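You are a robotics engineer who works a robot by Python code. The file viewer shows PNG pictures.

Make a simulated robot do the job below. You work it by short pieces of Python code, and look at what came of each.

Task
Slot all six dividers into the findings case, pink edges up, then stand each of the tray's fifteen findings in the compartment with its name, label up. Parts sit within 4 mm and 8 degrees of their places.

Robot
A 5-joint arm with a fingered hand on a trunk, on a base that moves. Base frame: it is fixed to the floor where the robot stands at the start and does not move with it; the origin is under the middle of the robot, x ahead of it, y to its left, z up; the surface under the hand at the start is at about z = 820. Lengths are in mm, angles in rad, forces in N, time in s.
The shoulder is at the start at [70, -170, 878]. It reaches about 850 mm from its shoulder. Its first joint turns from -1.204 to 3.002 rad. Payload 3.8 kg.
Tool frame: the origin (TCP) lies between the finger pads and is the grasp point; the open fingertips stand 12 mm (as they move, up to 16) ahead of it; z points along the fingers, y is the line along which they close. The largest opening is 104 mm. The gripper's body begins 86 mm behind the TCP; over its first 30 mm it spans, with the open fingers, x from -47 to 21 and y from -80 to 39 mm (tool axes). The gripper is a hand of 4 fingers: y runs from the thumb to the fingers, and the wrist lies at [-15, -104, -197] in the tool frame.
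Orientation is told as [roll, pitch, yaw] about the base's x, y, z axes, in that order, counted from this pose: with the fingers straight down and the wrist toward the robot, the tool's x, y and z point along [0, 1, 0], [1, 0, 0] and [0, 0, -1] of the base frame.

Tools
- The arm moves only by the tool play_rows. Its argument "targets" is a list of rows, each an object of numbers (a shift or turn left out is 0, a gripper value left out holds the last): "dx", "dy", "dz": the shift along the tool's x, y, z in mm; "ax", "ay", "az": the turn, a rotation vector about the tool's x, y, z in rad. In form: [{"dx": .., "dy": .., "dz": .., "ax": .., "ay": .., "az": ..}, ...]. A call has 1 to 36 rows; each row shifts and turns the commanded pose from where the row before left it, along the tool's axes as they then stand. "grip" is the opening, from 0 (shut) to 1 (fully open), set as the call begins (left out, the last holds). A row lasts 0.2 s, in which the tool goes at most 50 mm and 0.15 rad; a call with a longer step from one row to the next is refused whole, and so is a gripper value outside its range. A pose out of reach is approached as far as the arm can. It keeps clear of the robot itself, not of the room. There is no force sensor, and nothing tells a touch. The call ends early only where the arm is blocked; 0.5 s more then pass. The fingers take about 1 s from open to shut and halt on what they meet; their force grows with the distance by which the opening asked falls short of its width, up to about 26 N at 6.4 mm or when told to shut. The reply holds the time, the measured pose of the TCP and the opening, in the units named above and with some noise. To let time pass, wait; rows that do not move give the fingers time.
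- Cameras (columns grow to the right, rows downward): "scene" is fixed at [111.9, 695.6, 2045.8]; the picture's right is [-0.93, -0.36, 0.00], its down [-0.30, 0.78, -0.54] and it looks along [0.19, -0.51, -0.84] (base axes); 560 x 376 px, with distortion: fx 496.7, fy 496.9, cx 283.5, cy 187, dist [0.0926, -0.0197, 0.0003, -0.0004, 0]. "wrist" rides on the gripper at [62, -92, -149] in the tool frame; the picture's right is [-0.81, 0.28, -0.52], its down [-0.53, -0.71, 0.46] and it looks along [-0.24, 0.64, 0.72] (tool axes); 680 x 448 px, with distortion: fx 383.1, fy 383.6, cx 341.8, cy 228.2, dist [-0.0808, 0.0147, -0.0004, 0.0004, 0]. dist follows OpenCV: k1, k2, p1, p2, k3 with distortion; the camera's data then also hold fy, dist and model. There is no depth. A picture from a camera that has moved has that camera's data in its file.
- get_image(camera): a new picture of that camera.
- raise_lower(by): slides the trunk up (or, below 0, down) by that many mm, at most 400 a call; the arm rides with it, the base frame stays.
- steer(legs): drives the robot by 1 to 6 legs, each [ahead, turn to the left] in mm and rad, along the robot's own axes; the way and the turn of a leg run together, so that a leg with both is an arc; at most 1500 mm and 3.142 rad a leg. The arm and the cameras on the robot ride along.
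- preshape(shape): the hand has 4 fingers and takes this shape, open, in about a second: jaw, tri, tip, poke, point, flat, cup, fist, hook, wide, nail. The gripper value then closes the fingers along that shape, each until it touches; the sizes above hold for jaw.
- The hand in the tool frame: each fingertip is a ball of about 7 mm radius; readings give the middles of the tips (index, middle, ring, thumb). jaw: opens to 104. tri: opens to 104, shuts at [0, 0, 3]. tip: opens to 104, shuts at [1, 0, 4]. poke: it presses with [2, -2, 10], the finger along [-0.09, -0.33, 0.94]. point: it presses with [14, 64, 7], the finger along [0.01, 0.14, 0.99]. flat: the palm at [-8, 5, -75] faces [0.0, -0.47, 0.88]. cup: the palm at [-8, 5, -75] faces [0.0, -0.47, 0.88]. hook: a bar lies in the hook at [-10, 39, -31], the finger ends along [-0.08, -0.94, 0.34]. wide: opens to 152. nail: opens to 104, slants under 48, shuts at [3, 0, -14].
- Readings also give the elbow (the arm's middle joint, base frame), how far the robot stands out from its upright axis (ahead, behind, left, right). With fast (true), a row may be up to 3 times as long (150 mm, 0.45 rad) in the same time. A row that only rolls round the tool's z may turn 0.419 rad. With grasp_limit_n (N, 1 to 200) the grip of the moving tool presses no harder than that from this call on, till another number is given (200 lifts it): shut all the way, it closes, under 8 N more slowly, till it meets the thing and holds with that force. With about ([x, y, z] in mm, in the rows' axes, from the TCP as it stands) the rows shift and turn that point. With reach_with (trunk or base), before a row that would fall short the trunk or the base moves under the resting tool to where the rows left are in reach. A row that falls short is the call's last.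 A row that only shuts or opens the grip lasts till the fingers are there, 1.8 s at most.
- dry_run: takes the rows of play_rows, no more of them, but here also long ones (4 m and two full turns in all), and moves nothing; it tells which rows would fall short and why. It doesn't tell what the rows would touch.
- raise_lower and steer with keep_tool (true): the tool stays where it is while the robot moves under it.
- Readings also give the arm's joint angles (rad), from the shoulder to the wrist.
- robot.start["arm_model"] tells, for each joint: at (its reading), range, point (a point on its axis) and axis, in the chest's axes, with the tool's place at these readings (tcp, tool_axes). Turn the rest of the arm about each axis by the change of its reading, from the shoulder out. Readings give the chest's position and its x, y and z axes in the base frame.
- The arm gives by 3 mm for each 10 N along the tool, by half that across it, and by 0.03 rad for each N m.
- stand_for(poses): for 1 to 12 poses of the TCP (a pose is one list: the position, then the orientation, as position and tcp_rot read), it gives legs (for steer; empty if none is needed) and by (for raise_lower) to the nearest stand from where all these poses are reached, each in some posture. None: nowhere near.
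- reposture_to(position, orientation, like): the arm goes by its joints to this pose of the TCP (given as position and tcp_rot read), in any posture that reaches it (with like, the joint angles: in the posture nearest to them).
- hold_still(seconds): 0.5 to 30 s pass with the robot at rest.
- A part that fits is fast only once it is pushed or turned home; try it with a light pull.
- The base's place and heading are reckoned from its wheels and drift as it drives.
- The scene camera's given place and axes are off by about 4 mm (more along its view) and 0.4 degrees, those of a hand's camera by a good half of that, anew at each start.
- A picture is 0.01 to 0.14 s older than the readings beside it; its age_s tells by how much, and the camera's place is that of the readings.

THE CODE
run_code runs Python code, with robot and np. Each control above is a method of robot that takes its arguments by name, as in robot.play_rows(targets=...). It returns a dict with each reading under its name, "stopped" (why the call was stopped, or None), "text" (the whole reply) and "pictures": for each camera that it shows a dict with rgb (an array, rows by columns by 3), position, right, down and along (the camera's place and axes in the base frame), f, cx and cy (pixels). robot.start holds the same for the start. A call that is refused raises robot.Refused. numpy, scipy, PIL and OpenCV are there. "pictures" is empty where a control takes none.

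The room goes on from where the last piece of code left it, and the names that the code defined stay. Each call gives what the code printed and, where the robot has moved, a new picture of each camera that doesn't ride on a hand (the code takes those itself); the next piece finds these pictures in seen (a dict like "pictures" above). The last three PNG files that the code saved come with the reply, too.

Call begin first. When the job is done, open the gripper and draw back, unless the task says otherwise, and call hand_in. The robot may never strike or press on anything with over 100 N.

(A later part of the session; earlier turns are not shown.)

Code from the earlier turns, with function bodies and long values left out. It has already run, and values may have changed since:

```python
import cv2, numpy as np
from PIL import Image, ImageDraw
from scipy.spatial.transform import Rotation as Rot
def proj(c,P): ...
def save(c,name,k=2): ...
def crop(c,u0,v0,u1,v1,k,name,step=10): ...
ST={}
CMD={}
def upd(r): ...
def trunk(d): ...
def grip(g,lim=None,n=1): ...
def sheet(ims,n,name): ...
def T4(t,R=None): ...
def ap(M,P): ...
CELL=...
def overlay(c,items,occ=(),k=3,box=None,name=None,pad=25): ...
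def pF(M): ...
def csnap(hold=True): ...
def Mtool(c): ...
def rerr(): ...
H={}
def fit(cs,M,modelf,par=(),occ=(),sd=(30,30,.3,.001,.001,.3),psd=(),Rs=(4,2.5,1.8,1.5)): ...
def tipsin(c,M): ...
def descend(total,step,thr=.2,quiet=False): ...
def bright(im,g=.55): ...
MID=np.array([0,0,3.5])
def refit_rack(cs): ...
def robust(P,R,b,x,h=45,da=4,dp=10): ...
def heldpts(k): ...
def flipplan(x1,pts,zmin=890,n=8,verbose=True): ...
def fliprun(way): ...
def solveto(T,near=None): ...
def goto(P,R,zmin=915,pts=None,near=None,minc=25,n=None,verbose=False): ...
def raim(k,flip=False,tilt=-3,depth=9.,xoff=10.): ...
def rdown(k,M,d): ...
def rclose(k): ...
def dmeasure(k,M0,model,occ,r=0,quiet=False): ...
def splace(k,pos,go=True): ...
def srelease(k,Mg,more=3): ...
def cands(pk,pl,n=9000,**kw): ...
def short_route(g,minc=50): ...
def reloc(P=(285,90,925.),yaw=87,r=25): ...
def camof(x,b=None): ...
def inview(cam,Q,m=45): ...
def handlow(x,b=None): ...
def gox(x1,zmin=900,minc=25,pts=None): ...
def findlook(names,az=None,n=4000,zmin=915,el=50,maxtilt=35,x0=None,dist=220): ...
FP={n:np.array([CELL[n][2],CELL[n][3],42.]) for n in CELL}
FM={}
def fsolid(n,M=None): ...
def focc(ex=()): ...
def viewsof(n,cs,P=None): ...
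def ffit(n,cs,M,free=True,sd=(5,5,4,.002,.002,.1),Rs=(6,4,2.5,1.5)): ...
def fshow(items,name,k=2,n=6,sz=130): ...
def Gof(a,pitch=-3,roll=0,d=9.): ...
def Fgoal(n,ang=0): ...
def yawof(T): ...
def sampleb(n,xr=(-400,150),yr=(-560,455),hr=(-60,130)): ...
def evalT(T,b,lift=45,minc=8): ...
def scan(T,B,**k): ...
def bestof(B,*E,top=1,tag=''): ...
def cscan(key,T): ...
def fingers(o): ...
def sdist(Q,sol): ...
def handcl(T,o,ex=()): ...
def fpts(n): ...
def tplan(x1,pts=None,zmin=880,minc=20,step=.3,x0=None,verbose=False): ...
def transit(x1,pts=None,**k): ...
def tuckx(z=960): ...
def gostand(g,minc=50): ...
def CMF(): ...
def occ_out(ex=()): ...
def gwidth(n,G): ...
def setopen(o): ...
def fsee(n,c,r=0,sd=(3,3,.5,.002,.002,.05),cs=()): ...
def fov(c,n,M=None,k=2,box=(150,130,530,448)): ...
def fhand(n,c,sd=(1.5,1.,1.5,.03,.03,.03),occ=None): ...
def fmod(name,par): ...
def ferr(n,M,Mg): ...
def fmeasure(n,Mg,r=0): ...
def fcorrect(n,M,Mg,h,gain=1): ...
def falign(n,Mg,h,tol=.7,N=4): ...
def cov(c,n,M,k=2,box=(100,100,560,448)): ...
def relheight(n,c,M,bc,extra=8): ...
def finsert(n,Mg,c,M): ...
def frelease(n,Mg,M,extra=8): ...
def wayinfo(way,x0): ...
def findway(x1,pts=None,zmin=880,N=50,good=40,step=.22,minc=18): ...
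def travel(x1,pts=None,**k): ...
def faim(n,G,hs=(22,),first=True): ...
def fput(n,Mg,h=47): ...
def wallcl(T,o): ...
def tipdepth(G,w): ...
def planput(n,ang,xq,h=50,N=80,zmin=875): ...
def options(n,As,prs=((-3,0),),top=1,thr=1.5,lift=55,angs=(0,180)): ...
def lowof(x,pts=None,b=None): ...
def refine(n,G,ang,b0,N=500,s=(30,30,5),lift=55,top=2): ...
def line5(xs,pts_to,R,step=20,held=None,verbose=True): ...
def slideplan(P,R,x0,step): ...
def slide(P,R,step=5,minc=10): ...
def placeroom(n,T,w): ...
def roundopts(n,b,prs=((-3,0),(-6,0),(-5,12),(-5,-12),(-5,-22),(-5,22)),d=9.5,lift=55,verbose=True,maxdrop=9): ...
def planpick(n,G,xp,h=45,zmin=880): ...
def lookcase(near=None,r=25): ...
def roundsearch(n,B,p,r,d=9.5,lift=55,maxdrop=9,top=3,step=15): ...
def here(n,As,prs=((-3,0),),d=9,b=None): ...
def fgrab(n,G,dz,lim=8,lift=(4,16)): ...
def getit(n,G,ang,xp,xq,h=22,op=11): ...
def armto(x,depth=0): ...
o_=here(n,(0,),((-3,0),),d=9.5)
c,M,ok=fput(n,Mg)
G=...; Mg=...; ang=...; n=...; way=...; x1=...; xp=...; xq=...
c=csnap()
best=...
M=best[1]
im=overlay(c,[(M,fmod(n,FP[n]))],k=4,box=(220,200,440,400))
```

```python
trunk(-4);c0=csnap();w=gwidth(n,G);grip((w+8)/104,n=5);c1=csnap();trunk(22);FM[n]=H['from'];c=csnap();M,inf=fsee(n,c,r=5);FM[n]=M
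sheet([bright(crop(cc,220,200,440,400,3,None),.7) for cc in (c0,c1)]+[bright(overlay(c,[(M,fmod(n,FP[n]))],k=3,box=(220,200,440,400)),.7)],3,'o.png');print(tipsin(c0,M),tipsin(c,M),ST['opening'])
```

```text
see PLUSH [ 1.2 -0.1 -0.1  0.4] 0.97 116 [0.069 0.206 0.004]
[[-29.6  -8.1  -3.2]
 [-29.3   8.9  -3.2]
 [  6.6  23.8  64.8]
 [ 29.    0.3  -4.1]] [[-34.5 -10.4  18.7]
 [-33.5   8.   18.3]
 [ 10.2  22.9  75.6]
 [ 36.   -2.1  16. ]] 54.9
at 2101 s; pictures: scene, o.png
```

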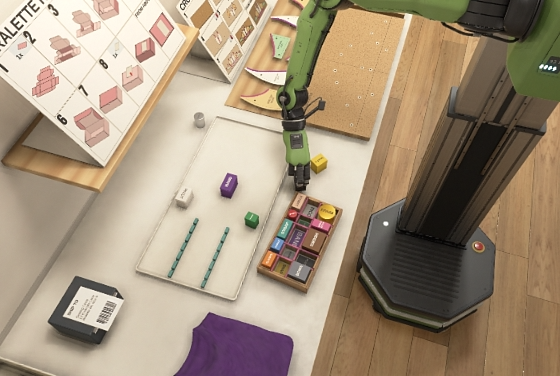

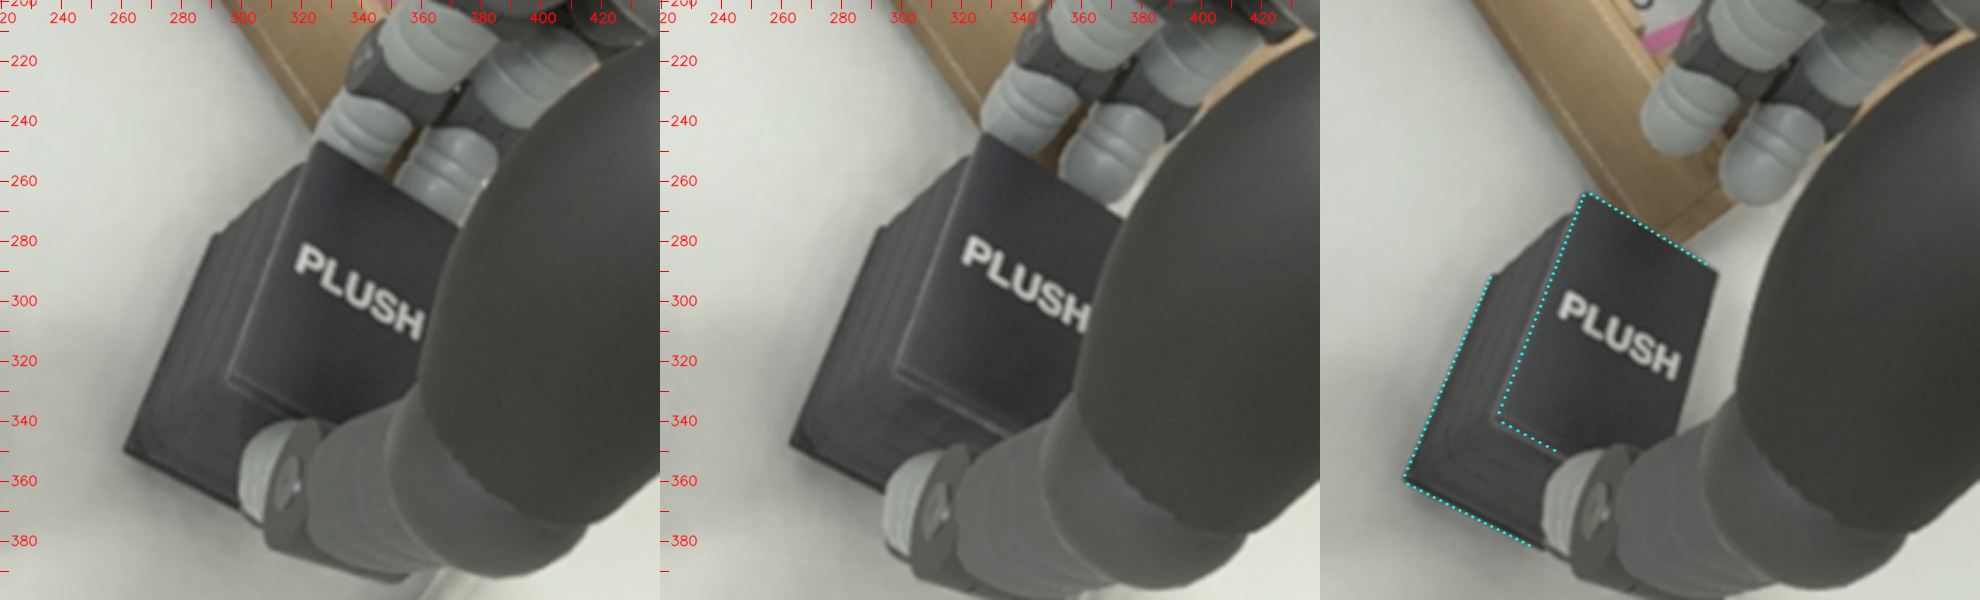

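```python
import inspect
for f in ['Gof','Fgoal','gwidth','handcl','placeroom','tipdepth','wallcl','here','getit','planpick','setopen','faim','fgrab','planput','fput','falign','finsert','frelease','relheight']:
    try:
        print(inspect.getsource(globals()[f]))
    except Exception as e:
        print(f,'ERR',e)
```

```text
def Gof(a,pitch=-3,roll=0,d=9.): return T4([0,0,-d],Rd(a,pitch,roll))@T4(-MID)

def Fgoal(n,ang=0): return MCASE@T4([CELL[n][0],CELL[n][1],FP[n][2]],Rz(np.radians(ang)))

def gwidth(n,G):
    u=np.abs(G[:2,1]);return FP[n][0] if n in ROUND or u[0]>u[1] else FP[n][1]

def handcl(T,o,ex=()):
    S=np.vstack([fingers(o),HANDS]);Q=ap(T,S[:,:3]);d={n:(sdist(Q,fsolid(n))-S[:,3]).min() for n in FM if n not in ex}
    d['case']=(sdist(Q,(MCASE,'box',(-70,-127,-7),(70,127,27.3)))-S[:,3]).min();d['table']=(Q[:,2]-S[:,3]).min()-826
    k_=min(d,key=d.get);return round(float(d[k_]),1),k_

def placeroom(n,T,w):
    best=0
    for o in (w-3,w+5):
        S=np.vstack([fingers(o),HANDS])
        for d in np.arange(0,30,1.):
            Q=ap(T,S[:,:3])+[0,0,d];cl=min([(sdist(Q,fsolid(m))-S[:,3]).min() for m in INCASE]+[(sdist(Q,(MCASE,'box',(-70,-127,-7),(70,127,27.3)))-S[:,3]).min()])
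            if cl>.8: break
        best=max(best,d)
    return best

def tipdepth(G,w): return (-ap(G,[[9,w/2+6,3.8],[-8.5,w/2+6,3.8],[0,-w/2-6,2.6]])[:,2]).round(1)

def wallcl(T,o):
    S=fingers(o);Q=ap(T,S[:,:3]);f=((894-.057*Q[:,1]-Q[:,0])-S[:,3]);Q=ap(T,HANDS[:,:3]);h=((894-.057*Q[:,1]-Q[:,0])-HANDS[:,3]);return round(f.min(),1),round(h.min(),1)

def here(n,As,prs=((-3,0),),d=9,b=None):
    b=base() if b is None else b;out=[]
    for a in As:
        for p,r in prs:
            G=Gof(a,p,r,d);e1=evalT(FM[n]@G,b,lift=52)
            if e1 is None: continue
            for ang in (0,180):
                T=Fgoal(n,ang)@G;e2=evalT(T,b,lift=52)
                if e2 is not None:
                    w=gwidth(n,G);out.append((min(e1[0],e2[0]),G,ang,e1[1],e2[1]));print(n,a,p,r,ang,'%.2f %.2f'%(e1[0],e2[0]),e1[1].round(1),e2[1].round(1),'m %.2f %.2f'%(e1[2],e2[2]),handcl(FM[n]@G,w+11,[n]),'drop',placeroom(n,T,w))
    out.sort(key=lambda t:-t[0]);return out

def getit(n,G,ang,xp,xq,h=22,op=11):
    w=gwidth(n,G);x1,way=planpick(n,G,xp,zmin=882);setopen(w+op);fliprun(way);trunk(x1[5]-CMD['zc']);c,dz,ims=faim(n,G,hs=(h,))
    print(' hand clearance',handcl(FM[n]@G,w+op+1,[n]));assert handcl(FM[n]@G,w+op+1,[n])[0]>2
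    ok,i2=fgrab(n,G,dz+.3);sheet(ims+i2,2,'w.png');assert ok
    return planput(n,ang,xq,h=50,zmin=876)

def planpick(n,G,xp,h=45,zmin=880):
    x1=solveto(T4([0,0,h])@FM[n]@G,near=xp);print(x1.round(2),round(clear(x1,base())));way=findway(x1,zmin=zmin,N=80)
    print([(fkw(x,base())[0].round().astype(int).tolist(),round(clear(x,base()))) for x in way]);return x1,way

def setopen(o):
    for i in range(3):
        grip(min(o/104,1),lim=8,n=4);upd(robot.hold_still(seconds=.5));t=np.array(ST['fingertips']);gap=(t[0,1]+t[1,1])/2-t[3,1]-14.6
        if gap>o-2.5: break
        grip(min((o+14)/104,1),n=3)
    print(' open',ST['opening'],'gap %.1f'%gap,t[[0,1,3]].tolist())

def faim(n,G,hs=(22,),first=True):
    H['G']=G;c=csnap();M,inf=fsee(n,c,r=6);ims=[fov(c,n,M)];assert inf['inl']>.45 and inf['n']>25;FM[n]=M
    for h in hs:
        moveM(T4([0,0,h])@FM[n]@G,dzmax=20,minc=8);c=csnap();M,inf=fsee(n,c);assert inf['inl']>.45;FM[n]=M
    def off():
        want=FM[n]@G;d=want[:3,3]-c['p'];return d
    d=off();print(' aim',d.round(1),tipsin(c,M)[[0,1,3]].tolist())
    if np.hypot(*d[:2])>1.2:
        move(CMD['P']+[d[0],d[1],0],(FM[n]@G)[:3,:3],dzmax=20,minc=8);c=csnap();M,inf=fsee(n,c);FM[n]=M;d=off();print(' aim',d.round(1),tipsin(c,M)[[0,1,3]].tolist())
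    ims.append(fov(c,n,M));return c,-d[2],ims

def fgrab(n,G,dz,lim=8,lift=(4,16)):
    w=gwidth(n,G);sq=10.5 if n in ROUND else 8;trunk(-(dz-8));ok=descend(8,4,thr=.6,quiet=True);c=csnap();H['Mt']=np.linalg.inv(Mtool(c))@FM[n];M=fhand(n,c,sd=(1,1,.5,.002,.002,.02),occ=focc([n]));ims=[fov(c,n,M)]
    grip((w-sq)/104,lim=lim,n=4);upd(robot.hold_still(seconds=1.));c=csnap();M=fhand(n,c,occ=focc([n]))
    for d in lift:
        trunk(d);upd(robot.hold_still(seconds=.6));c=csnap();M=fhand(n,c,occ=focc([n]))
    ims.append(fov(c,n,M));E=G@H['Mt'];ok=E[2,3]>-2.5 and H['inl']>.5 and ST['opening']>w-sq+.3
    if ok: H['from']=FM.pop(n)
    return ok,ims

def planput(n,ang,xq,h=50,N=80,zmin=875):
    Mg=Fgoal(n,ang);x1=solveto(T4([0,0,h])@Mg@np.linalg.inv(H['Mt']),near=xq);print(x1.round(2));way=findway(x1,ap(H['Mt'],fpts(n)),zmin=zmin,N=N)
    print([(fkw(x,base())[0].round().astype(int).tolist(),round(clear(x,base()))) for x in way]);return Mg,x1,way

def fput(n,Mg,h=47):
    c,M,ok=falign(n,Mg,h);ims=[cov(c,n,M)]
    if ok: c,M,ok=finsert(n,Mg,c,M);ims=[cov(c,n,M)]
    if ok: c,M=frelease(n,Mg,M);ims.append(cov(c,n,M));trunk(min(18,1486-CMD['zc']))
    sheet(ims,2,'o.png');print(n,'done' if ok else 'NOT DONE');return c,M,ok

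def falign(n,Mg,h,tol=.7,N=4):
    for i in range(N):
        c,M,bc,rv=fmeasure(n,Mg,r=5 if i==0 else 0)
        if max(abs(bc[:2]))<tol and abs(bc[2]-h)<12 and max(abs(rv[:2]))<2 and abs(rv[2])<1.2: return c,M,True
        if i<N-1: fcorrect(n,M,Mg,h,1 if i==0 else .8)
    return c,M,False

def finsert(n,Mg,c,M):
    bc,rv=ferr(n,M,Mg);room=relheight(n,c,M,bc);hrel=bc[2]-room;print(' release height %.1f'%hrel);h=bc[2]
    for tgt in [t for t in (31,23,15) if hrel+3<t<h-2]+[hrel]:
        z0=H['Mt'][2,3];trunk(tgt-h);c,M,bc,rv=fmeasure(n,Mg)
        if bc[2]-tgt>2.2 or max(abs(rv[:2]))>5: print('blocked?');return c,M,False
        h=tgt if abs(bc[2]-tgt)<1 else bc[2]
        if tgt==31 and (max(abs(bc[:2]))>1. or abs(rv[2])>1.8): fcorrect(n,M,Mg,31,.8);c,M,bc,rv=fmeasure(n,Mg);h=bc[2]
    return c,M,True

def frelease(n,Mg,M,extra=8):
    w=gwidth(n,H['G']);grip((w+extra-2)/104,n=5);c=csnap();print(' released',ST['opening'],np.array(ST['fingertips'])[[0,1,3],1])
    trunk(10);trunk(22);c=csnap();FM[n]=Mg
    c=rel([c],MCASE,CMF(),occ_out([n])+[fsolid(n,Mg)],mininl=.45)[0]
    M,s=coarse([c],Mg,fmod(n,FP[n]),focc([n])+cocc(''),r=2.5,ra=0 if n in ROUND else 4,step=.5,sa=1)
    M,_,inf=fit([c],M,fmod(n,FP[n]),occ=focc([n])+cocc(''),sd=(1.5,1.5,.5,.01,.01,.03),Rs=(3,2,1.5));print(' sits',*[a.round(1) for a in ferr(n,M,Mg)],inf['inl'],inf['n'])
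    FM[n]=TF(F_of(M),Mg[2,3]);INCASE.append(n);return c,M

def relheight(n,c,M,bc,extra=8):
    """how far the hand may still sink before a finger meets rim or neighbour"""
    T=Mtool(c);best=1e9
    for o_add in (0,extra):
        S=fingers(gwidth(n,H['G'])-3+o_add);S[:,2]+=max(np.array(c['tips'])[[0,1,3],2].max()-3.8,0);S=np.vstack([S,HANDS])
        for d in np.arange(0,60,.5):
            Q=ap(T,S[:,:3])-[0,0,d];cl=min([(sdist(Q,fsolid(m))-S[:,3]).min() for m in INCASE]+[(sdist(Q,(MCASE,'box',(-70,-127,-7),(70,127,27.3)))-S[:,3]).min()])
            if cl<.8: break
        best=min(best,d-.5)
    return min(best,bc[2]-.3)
at 2101 s; pictures: none, as the robot has not moved
```

```python
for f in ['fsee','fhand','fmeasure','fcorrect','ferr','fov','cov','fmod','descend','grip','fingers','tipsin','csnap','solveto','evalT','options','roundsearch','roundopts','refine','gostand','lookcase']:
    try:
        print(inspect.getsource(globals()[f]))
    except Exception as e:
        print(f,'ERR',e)
print(FP,CELL,MID)
c=csnap();save(c['rgb'],'a.png')
for d in (9,11,12,13,14):
    for p in (-3,0):
        G_=Gof(180,p,0,d);w=gwidth('PLUSH',G_);print(d,p,w,tipdepth(G_,w),[handcl(FM['PLUSH']@G_,w+o,['PLUSH']) for o in (6,8,11)],placeroom('PLUSH',Fgoal('PLUSH',0)@G_,w))
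```

```text
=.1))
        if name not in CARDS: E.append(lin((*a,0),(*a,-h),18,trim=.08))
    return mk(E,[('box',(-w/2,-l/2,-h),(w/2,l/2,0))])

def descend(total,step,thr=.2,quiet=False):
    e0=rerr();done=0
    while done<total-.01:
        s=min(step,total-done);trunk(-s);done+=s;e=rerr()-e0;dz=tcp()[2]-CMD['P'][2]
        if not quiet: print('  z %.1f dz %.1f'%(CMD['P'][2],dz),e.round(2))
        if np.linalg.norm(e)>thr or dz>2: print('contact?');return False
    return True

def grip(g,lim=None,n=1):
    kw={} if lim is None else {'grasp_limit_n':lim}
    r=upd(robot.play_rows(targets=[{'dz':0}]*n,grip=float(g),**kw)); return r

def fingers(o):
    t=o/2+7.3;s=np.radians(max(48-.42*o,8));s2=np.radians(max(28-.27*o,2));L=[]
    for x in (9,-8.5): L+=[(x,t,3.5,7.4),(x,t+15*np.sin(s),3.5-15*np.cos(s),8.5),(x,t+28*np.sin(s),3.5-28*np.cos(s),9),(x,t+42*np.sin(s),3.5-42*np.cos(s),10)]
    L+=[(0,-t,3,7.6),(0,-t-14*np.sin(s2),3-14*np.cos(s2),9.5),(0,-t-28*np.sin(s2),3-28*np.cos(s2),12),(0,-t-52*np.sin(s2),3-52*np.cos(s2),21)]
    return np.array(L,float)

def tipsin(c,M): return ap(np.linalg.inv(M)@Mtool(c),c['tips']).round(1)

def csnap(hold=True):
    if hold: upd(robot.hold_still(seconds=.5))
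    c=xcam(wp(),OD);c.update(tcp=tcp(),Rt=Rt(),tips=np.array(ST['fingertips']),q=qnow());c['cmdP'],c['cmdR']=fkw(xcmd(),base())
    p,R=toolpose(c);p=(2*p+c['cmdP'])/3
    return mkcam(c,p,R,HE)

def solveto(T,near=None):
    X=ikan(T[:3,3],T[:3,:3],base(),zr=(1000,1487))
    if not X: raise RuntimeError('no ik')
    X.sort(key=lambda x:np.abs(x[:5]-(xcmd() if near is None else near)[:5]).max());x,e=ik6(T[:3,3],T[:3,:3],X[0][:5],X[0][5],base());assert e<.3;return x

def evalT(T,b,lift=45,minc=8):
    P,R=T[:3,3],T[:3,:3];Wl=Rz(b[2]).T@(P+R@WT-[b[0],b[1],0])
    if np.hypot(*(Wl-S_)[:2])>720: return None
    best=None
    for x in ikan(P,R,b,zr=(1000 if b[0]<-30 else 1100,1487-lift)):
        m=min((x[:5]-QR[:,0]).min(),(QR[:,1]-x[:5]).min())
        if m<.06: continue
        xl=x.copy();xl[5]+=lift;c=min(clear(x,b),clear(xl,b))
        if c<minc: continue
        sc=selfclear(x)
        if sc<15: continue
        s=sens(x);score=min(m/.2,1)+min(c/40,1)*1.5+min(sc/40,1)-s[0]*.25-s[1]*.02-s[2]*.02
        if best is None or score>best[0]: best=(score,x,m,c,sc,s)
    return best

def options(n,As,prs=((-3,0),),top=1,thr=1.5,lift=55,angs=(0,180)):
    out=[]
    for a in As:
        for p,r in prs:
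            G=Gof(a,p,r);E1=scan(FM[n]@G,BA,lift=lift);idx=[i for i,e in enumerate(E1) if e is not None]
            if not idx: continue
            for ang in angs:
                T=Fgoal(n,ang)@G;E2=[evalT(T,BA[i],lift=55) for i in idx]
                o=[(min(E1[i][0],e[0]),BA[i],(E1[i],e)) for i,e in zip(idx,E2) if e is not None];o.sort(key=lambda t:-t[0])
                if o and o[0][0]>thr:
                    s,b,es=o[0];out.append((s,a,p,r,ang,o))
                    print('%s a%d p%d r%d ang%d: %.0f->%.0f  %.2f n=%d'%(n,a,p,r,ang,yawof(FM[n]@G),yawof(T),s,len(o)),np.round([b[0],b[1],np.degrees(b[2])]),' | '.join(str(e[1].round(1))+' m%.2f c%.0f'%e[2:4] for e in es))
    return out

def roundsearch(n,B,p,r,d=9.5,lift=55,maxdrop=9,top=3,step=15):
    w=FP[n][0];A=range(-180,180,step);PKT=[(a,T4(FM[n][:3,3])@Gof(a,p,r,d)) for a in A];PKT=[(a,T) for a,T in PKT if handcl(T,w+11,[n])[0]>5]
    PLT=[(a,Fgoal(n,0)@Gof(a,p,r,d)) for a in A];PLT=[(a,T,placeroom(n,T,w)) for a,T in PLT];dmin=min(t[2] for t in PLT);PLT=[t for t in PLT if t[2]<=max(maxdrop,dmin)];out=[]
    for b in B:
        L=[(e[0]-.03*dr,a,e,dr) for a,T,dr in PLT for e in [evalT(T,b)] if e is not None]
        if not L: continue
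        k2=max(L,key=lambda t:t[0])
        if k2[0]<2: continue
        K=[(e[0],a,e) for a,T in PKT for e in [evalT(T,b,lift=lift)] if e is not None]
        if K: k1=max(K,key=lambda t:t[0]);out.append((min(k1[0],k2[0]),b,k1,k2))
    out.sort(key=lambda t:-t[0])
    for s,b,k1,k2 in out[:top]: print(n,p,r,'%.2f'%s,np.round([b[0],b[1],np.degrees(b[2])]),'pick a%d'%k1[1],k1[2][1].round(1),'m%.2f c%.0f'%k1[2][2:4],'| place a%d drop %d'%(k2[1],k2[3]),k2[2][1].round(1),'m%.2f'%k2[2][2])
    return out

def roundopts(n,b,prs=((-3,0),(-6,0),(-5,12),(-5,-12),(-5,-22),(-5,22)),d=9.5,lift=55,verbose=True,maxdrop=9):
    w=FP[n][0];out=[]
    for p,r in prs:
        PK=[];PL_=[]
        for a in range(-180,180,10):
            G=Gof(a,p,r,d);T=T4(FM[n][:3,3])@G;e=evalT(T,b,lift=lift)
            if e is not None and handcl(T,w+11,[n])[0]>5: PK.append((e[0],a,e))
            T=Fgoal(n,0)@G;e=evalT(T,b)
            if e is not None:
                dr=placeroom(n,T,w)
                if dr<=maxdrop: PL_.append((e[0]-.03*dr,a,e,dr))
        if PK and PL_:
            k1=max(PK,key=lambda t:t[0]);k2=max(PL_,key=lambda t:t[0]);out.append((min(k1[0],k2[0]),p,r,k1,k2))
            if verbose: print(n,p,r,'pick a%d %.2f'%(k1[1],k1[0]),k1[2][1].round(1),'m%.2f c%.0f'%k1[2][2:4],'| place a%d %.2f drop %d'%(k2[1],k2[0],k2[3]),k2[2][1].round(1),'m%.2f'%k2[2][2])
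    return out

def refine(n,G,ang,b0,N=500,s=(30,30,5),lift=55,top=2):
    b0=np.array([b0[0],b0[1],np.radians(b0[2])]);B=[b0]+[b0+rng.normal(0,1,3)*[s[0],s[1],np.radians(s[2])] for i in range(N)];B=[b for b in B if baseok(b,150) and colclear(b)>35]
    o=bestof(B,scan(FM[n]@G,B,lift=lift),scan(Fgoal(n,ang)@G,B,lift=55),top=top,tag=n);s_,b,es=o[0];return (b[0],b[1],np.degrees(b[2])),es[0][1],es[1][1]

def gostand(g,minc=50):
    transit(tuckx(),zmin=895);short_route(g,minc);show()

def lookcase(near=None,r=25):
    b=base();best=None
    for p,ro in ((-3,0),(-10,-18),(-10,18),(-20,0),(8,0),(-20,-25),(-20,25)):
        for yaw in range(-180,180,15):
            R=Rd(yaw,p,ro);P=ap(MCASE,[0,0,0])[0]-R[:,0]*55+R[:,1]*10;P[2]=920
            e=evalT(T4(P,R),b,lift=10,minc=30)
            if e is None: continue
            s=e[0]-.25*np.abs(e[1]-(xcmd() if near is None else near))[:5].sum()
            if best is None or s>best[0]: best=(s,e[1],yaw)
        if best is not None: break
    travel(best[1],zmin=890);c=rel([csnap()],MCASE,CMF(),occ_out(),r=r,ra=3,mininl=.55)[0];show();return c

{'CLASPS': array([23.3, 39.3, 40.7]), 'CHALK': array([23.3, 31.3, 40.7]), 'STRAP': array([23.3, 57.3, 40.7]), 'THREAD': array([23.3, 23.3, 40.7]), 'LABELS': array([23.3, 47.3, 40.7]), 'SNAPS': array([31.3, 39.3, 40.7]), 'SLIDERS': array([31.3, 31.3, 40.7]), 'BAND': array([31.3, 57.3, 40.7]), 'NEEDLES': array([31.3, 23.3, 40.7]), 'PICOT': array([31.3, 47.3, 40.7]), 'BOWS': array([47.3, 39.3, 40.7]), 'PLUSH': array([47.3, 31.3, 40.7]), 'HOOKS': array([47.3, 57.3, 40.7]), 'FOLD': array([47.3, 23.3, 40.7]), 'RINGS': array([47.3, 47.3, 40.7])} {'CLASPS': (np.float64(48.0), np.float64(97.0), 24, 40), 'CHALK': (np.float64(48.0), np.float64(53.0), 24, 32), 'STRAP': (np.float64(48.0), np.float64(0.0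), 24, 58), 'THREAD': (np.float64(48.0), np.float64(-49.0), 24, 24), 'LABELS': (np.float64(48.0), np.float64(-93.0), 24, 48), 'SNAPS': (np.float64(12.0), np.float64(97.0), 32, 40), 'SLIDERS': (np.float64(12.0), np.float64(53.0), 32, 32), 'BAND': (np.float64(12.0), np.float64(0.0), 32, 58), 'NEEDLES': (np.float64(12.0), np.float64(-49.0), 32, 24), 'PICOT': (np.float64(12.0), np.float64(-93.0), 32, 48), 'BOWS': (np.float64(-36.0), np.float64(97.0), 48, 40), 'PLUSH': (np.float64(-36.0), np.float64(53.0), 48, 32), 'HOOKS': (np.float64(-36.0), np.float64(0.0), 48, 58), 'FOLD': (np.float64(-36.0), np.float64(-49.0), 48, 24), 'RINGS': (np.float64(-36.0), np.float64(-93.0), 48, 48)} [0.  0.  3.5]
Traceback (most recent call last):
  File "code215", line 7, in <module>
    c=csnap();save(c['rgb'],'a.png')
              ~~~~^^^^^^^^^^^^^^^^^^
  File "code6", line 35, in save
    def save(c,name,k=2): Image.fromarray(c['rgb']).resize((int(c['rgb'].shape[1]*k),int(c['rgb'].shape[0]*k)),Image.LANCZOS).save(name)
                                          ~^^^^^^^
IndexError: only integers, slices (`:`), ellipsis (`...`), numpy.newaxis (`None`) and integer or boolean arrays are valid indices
at 2101 s; pictures: scene
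```

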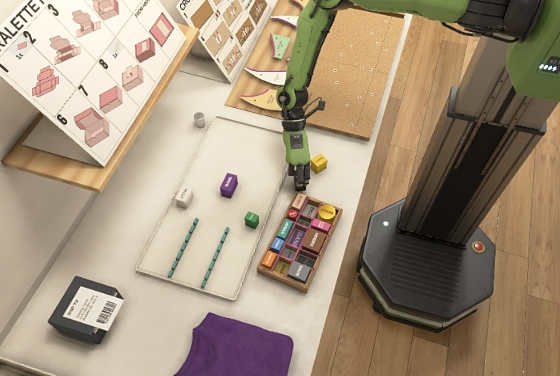

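```python
save(c,'a.png')
for d in (9,11,12,13,14):
    for p in (-3,0):
        G_=Gof(180,p,0,d);w=gwidth('PLUSH',G_);print(d,p,w,tipdepth(G_,w),[handcl(FM['PLUSH']@G_,w+o,['PLUSH']) for o in (6,8,11)],placeroom('PLUSH',Fgoal('PLUSH',0)@G_,w))
```

```text
9 -3 47.3 [7.7 7.7 9.7] [(5.0, 'case'), (4.2, 'case'), (2.9, 'case')] 6.0
9 0 47.3 [9.3 9.3 8.1] [(3.1, 'case'), (2.7, 'case'), (2.3, 'case')] 4.0
11 -3 47.3 [ 9.7  9.7 11.7] [(3.5, 'case'), (3.2, 'case'), (2.8, 'case')] 8.0
11 0 47.3 [11.3 11.3 10.1] [(1.5, 'case'), (1.1, 'case'), (0.6, 'case')] 6.0
12 -3 47.3 [10.7 10.7 12.7] [(2.8, 'case'), (2.4, 'case'), (2.0, 'case')] 9.0
12 0 47.3 [12.3 12.3 11.1] [(0.8, 'case'), (0.4, 'case'), (-0.2, 'case')] 7.0
13 -3 47.3 [11.7 11.7 13.7] [(2.0, 'case'), (1.7, 'case'), (1.2, 'case')] 10.0
13 0 47.3 [13.3 13.3 12.1] [(0.2, 'case'), (-0.3, 'case'), (-1.0, 'case')] 8.0
14 -3 47.3 [12.7 12.7 14.7] [(1.4, 'case'), (0.9, 'case'), (0.4, 'case')] 11.0
14 0 47.3 [14.3 14.3 13.1] [(-0.4, 'case'), (-0.9, 'case'), (-1.7, 'case')] 9.0
at 2101 s; pictures: a.png
```

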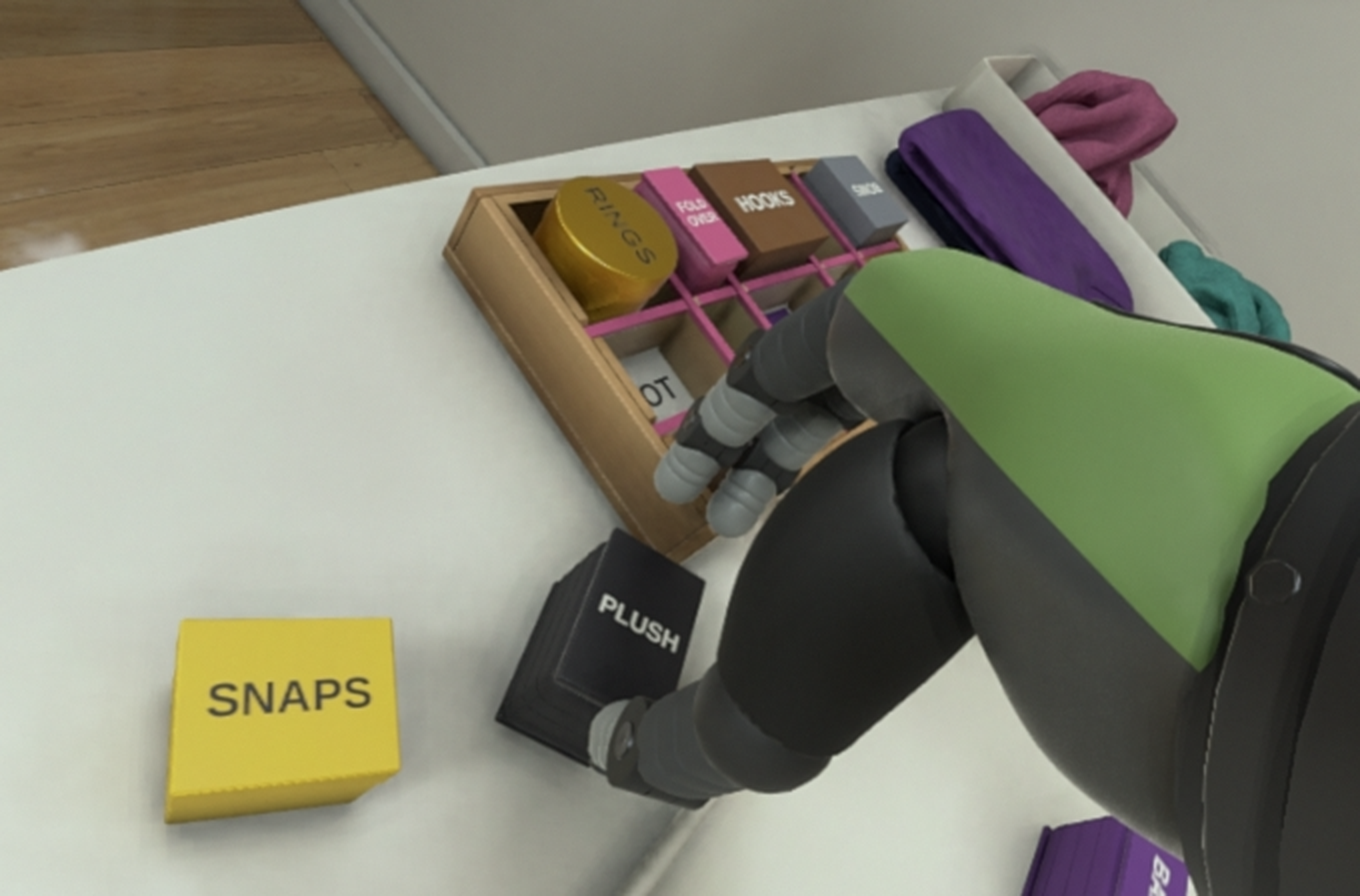

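```python
n='PLUSH';G=Gof(180,-3,0,11.5);w=gwidth(n,G)
print(ST['opening'],np.array(ST['fingertips']))
c,dz,ims=faim(n,G,hs=(26,))
print(dz,handcl(FM[n]@G,56,[n]))
sheet(ims,2,'w.png')
```

```text
54.9 [[  9.3  34.4   3.7]
 [ -9.1  33.5   4.2]
 [-24.8  -7.  -55.2]
 [  0.2 -36.1   2.8]]
 see PLUSH [-0.   0.  -0.1  0. ] 0.97 116 [0.068 0.205 0.004]
 see PLUSH [-0.  -0.4 -0.  -0. ] 0.97 119 [0.067 0.201 0.004]
 aim [ -0.   -0.5 -27. ] [[-34.8, -9.0, 17.0], [-33.9, 9.4, 16.6], [35.6, -0.2, 14.3]]
26.996402480265488 (2.8, 'case')
at 2104 s; pictures: scene, w.png
```

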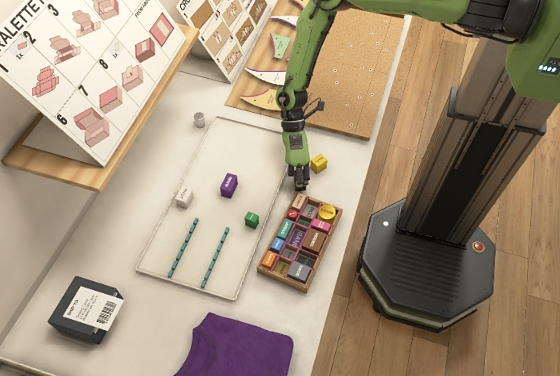

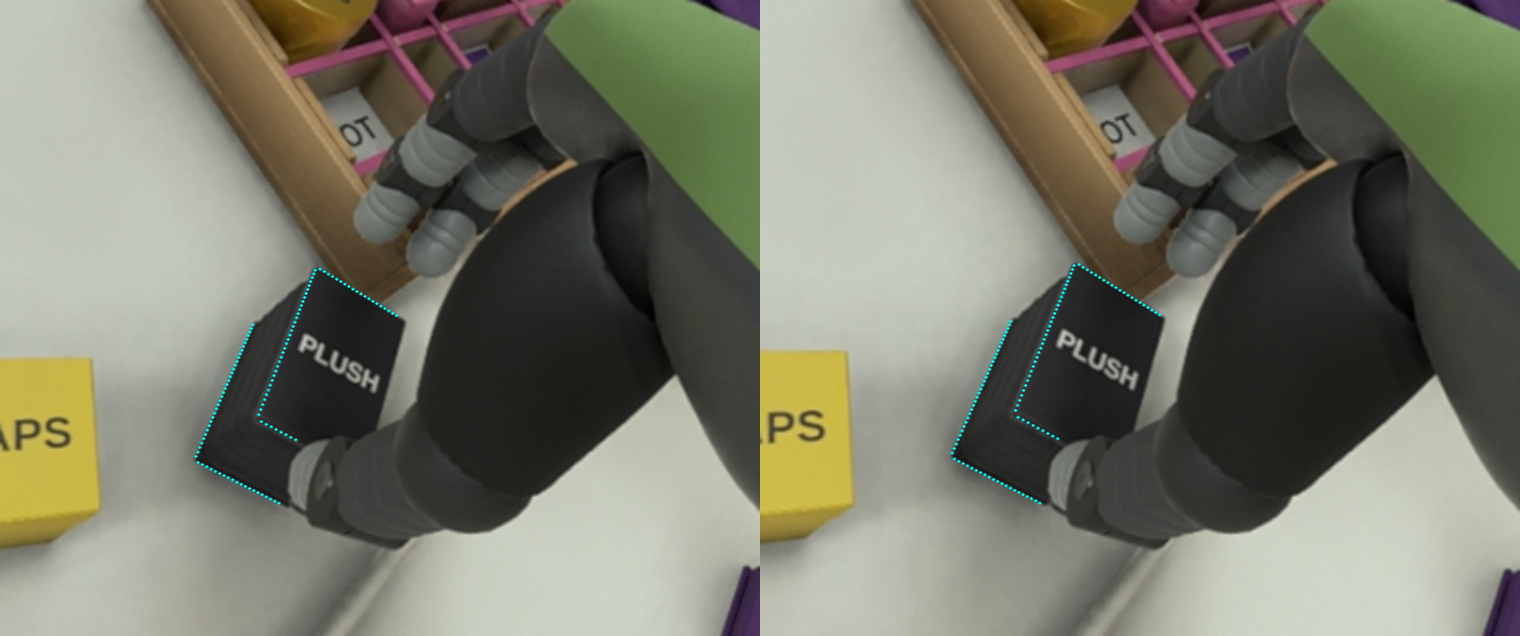

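```python
def labelpos(c,n,M,dark=False):
    w,l,h=FP[n];P=ap(M,[[-w/2+3,-l/2+1.5,0],[w/2-3,-l/2+1.5,0],[w/2-3,l/2-1.5,0],[-w/2+3,l/2-1.5,0]]);uv=proj(c,P)
    m=np.zeros(c['rgb'].shape[:2],np.uint8);cv2.fillPoly(m,[np.round(uv).astype(np.int32)],1);g=c['rgb'].astype(float).mean(2);med=np.median(g[m>0])
    wgt=np.clip(((med-g) if dark else (g-med))-25,0,None)*m;ys,xs=np.nonzero(wgt);ww=wgt[ys,xs];mu=np.array([xs@ww,ys@ww])/ww.sum();D=np.c_[xs,ys]-mu;C=(D*ww[:,None]).T@D/ww.sum();e,v=np.linalg.eigh(C)
    return np.r_[mu,np.sqrt(e[1]),np.degrees(np.arctan(v[1,1]/v[0,1]))].round(2)
trunk(-(dz-8));ok=descend(8,4,thr=.6);c=csnap();H['Mt']=np.linalg.inv(Mtool(c))@FM[n];M=fhand(n,c,sd=(1,1,.5,.002,.002,.02),occ=focc([n]));ims=[fov(c,n,M)]
print(labelpos(c,n,M))
sheet(ims,2,'w.png')
```

```text
  z 854.7 dz 1.3 [-0.18  0.1   0.01]
  z 850.7 dz 1.1 [0.46 0.11 0.16]
  in hand [ 0.4 -0.1 -0.2] [-0.5 -0.8 -0.1] 78 0.99 open 54.8 tips [[-34.8, -9.2, -9.4], [-33.8, 8.6, -9.2], [35.6, 0.0, -13.0]]
[344.68 288.25  14.13  37.81]
at 2107 s; pictures: scene, w.png
```

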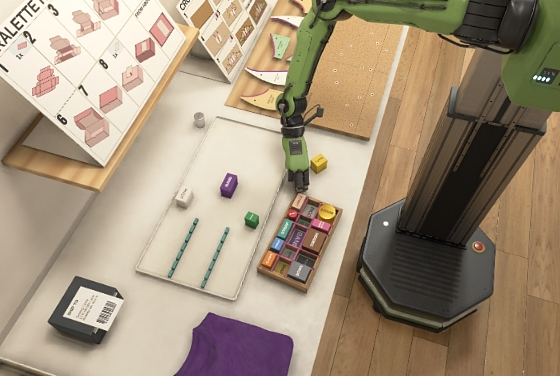

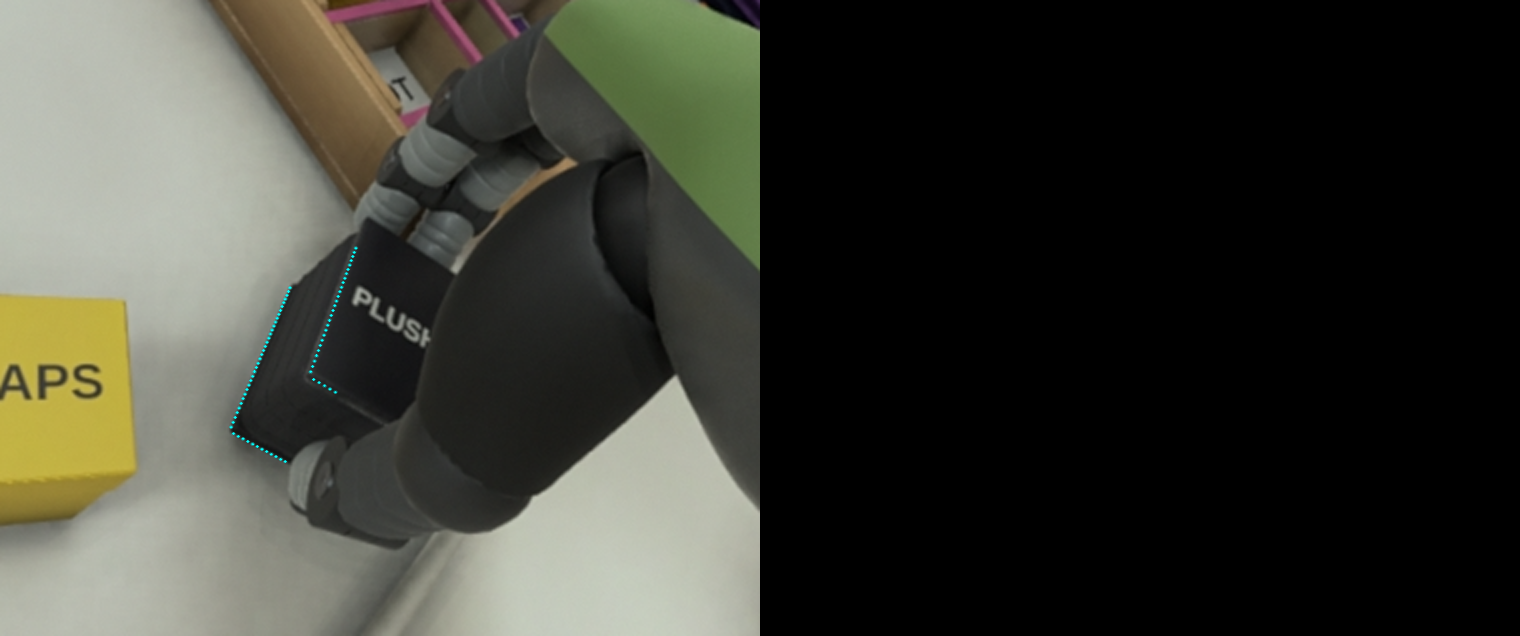

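```python
print(rerr())
grip((w-13)/104,lim=13,n=5);upd(robot.hold_still(seconds=1.));c=csnap();M=fhand(n,c,occ=focc([n]));print(labelpos(c,n,M),ST['opening'],np.array(ST['fingertips'])[[0,1,3]].tolist());ims=[fov(c,n,M)];cs_=[c]
for d in (4,6):
    trunk(d);upd(robot.hold_still(seconds=.8));c=csnap();M=fhand(n,c,occ=focc([n]));print(labelpos(c,n,M),ST['opening'],np.array(ST['fingertips'])[[0,1,3]].tolist());ims.append(fov(c,n,M));cs_.append(c)
sheet(ims,2,'w.png')
```

```text
[ 0.966 -0.05   0.046]
  in hand [0.1 0.2 0.3] [-0.  -0.9 -0.3] 72 1.0 open 40.9 tips [[-27.4, -8.9, -10.8], [-27.4, 8.4, -10.5], [30.0, 0.2, -13.6]]
[345.41 288.84  14.57  42.34] 40.9 [[8.6, 27.2, 4.3], [-8.7, 27.1, 4.0], [-0.2, -30.3, 3.2]]
  in hand [0.2 0.4 0.5] [-0.7 -1.   0.2] 73 1.0 open 40.7 tips [[-27.6, -8.8, -11.0], [-28.5, 8.9, -10.0], [29.8, 0.9, -14.0]]
[345.8  289.    14.38  41.38] 40.7 [[8.6, 27.2, 4.3], [-9.1, 28.2, 3.6], [-1.2, -30.3, 3.4]]
  in hand [0.1 0.4 0.5] [-0.5 -0.9  0.4] 73 1.0 open 40.7 tips [[-27.6, -8.7, -11.1], [-28.4, 9.0, -10.2], [29.9, 0.8, -14.0]]
[345.91 289.17  14.48  42.27] 40.7 [[8.6, 27.2, 4.3], [-9.1, 28.2, 3.6], [-1.2, -30.3, 3.4]]
at 2114 s; pictures: scene, w.png
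```

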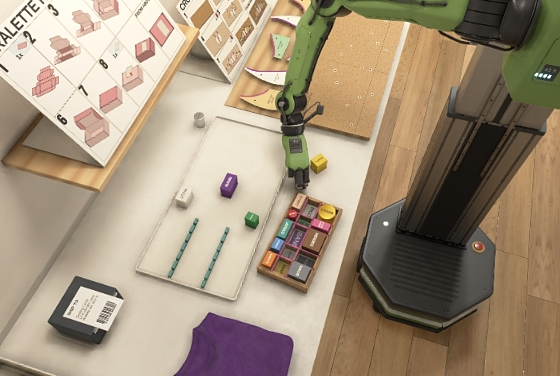

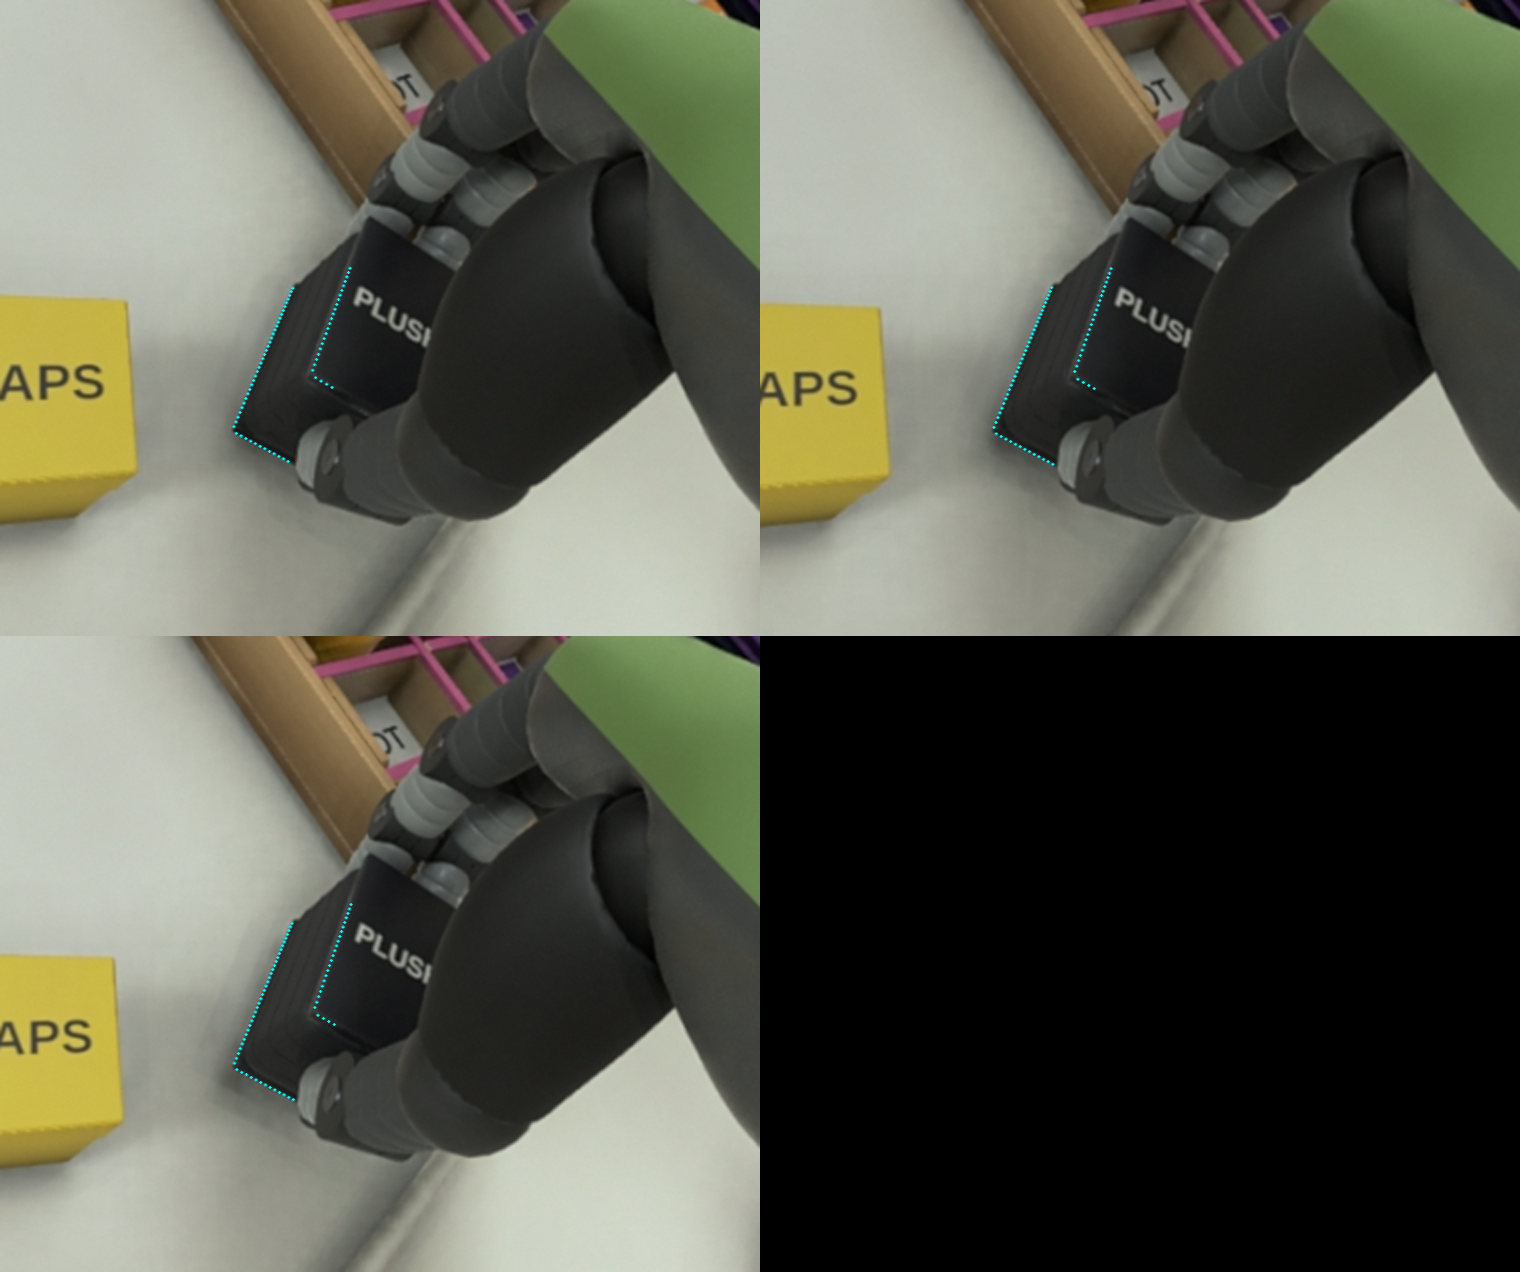

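```python
trunk(14);upd(robot.hold_still(seconds=.8));c=csnap();M=fhand(n,c,occ=focc([n]));print(labelpos(c,n,M),ST['opening'])
H['from']=FM.pop(n);L0=labelpos(c,n,M)
Mg,x1,way=planput(n,ang,xq,h=50,zmin=876)
sheet([fov(c,n,M)],2,'w.png')
```

```text
in hand [0.1 0.4 0.5] [-0.5 -0.9  0.3] 73 1.0 open 40.7 tips [[-27.6, -8.7, -11.1], [-28.4, 9.0, -10.2], [29.9, 0.8, -14.0]]
[345.8  288.95  14.35  41.02] 40.7
[  -0.86    2.14    1.36    1.09    0.98 1174.52]
 way: clear 170 tilt 8 len 0.9 n=5
[([345, -13, 983], 179), ([331, 45, 1035], 171), ([308, 91, 989], 180), ([279, 127, 1044], 201), ([246, 152, 988], 235)]
at 2116 s; pictures: scene, w.png
```

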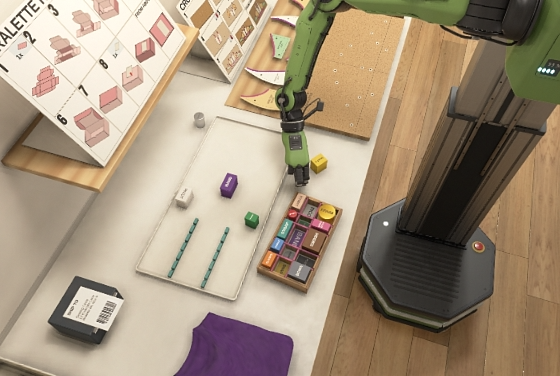

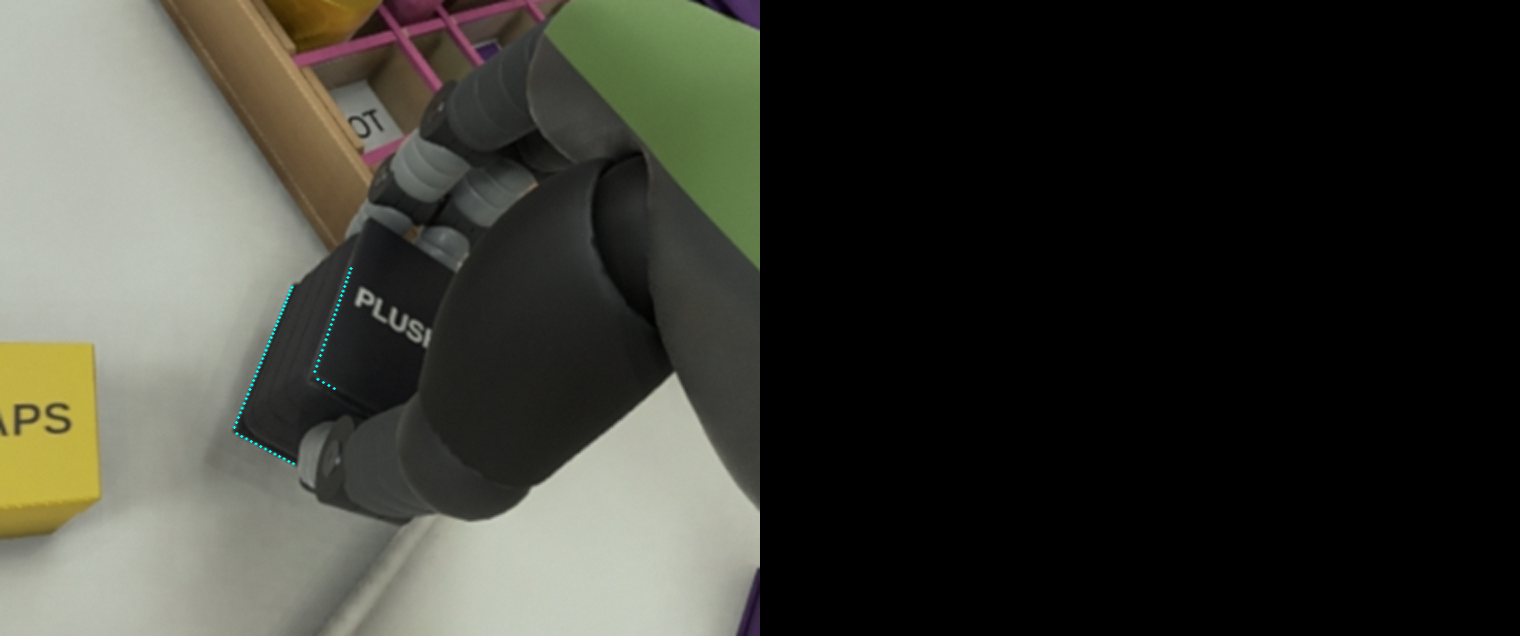

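```python
fliprun(way);trunk(x1[5]-CMD['zc']);c,M,ok=falign(n,Mg,47);print(ok,labelpos(c,n,M),L0);sheet([cov(c,n,M)],2,'o.png')
```

```text
in hand [-0.2 -0.3  0. ] [ 0.6 -0.5  0.3] 74 0.93 open 40.8 tips [[-27.1, -8.0, -9.7], [-26.5, 8.9, -10.6], [30.6, 0.8, -13.4]]
rel [0.65 0.81 0.87 0.07] score 0.83 1275 0.7 0.36
  => bottom [-1.  -0.4 48.4] rot [ 1.3  0.3 -0.2] hand [ 0.27 -0.04 -0.16]
  in hand [ 0.1 -0.7 -0.1] [ 0.6 -2.2 -0.8] 75 0.99 open 40.8 tips [[-27.5, -8.2, -8.7], [-27.3, 8.7, -9.6], [29.5, 0.8, -13.5]]
rel [-0.06  0.03  1.27  0.14] score 0.00 1256 0.7 0.35
  => bottom [ 1.6 -0.6 46.8] rot [-0.  -1.3 -1.5] hand [ 0.22 -0.03 -0.12]
  in hand [ 0.2 -0.8 -0.2] [ 0.7 -2.8  0.2] 75 0.96 open 40.6 tips [[-27.2, -8.1, -9.4], [-27.4, 9.2, -9.3], [30.0, 1.8, -14.1]]
rel [ 0.11 -0.57  1.26 -0.13] score 0.00 1256 0.73 0.34
  => bottom [ 1.  -0.1 47. ] rot [-0.3 -1.   1. ] hand [-0.24 -0.16  0.06]
  in hand [ 0.2 -0.5  0. ] [-0.7 -2.4 -0.2] 74 0.95 open 40.8 tips [[-27.2, -8.3, -10.0], [-26.9, 8.4, -8.7], [30.4, 1.4, -13.5]]
rel [-0.7   0.57  0.63  0.03] score 0.00 1227 0.72 0.34
  => bottom [-0.5 -0.8 47.2] rot [-1.8 -0.4 -0.3] hand [-0.34  0.19  0.02]
False [340.79 285.5   11.79  36.58] [345.8  288.95  14.35  41.02]
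at 2134 s; pictures: scene, o.png
```

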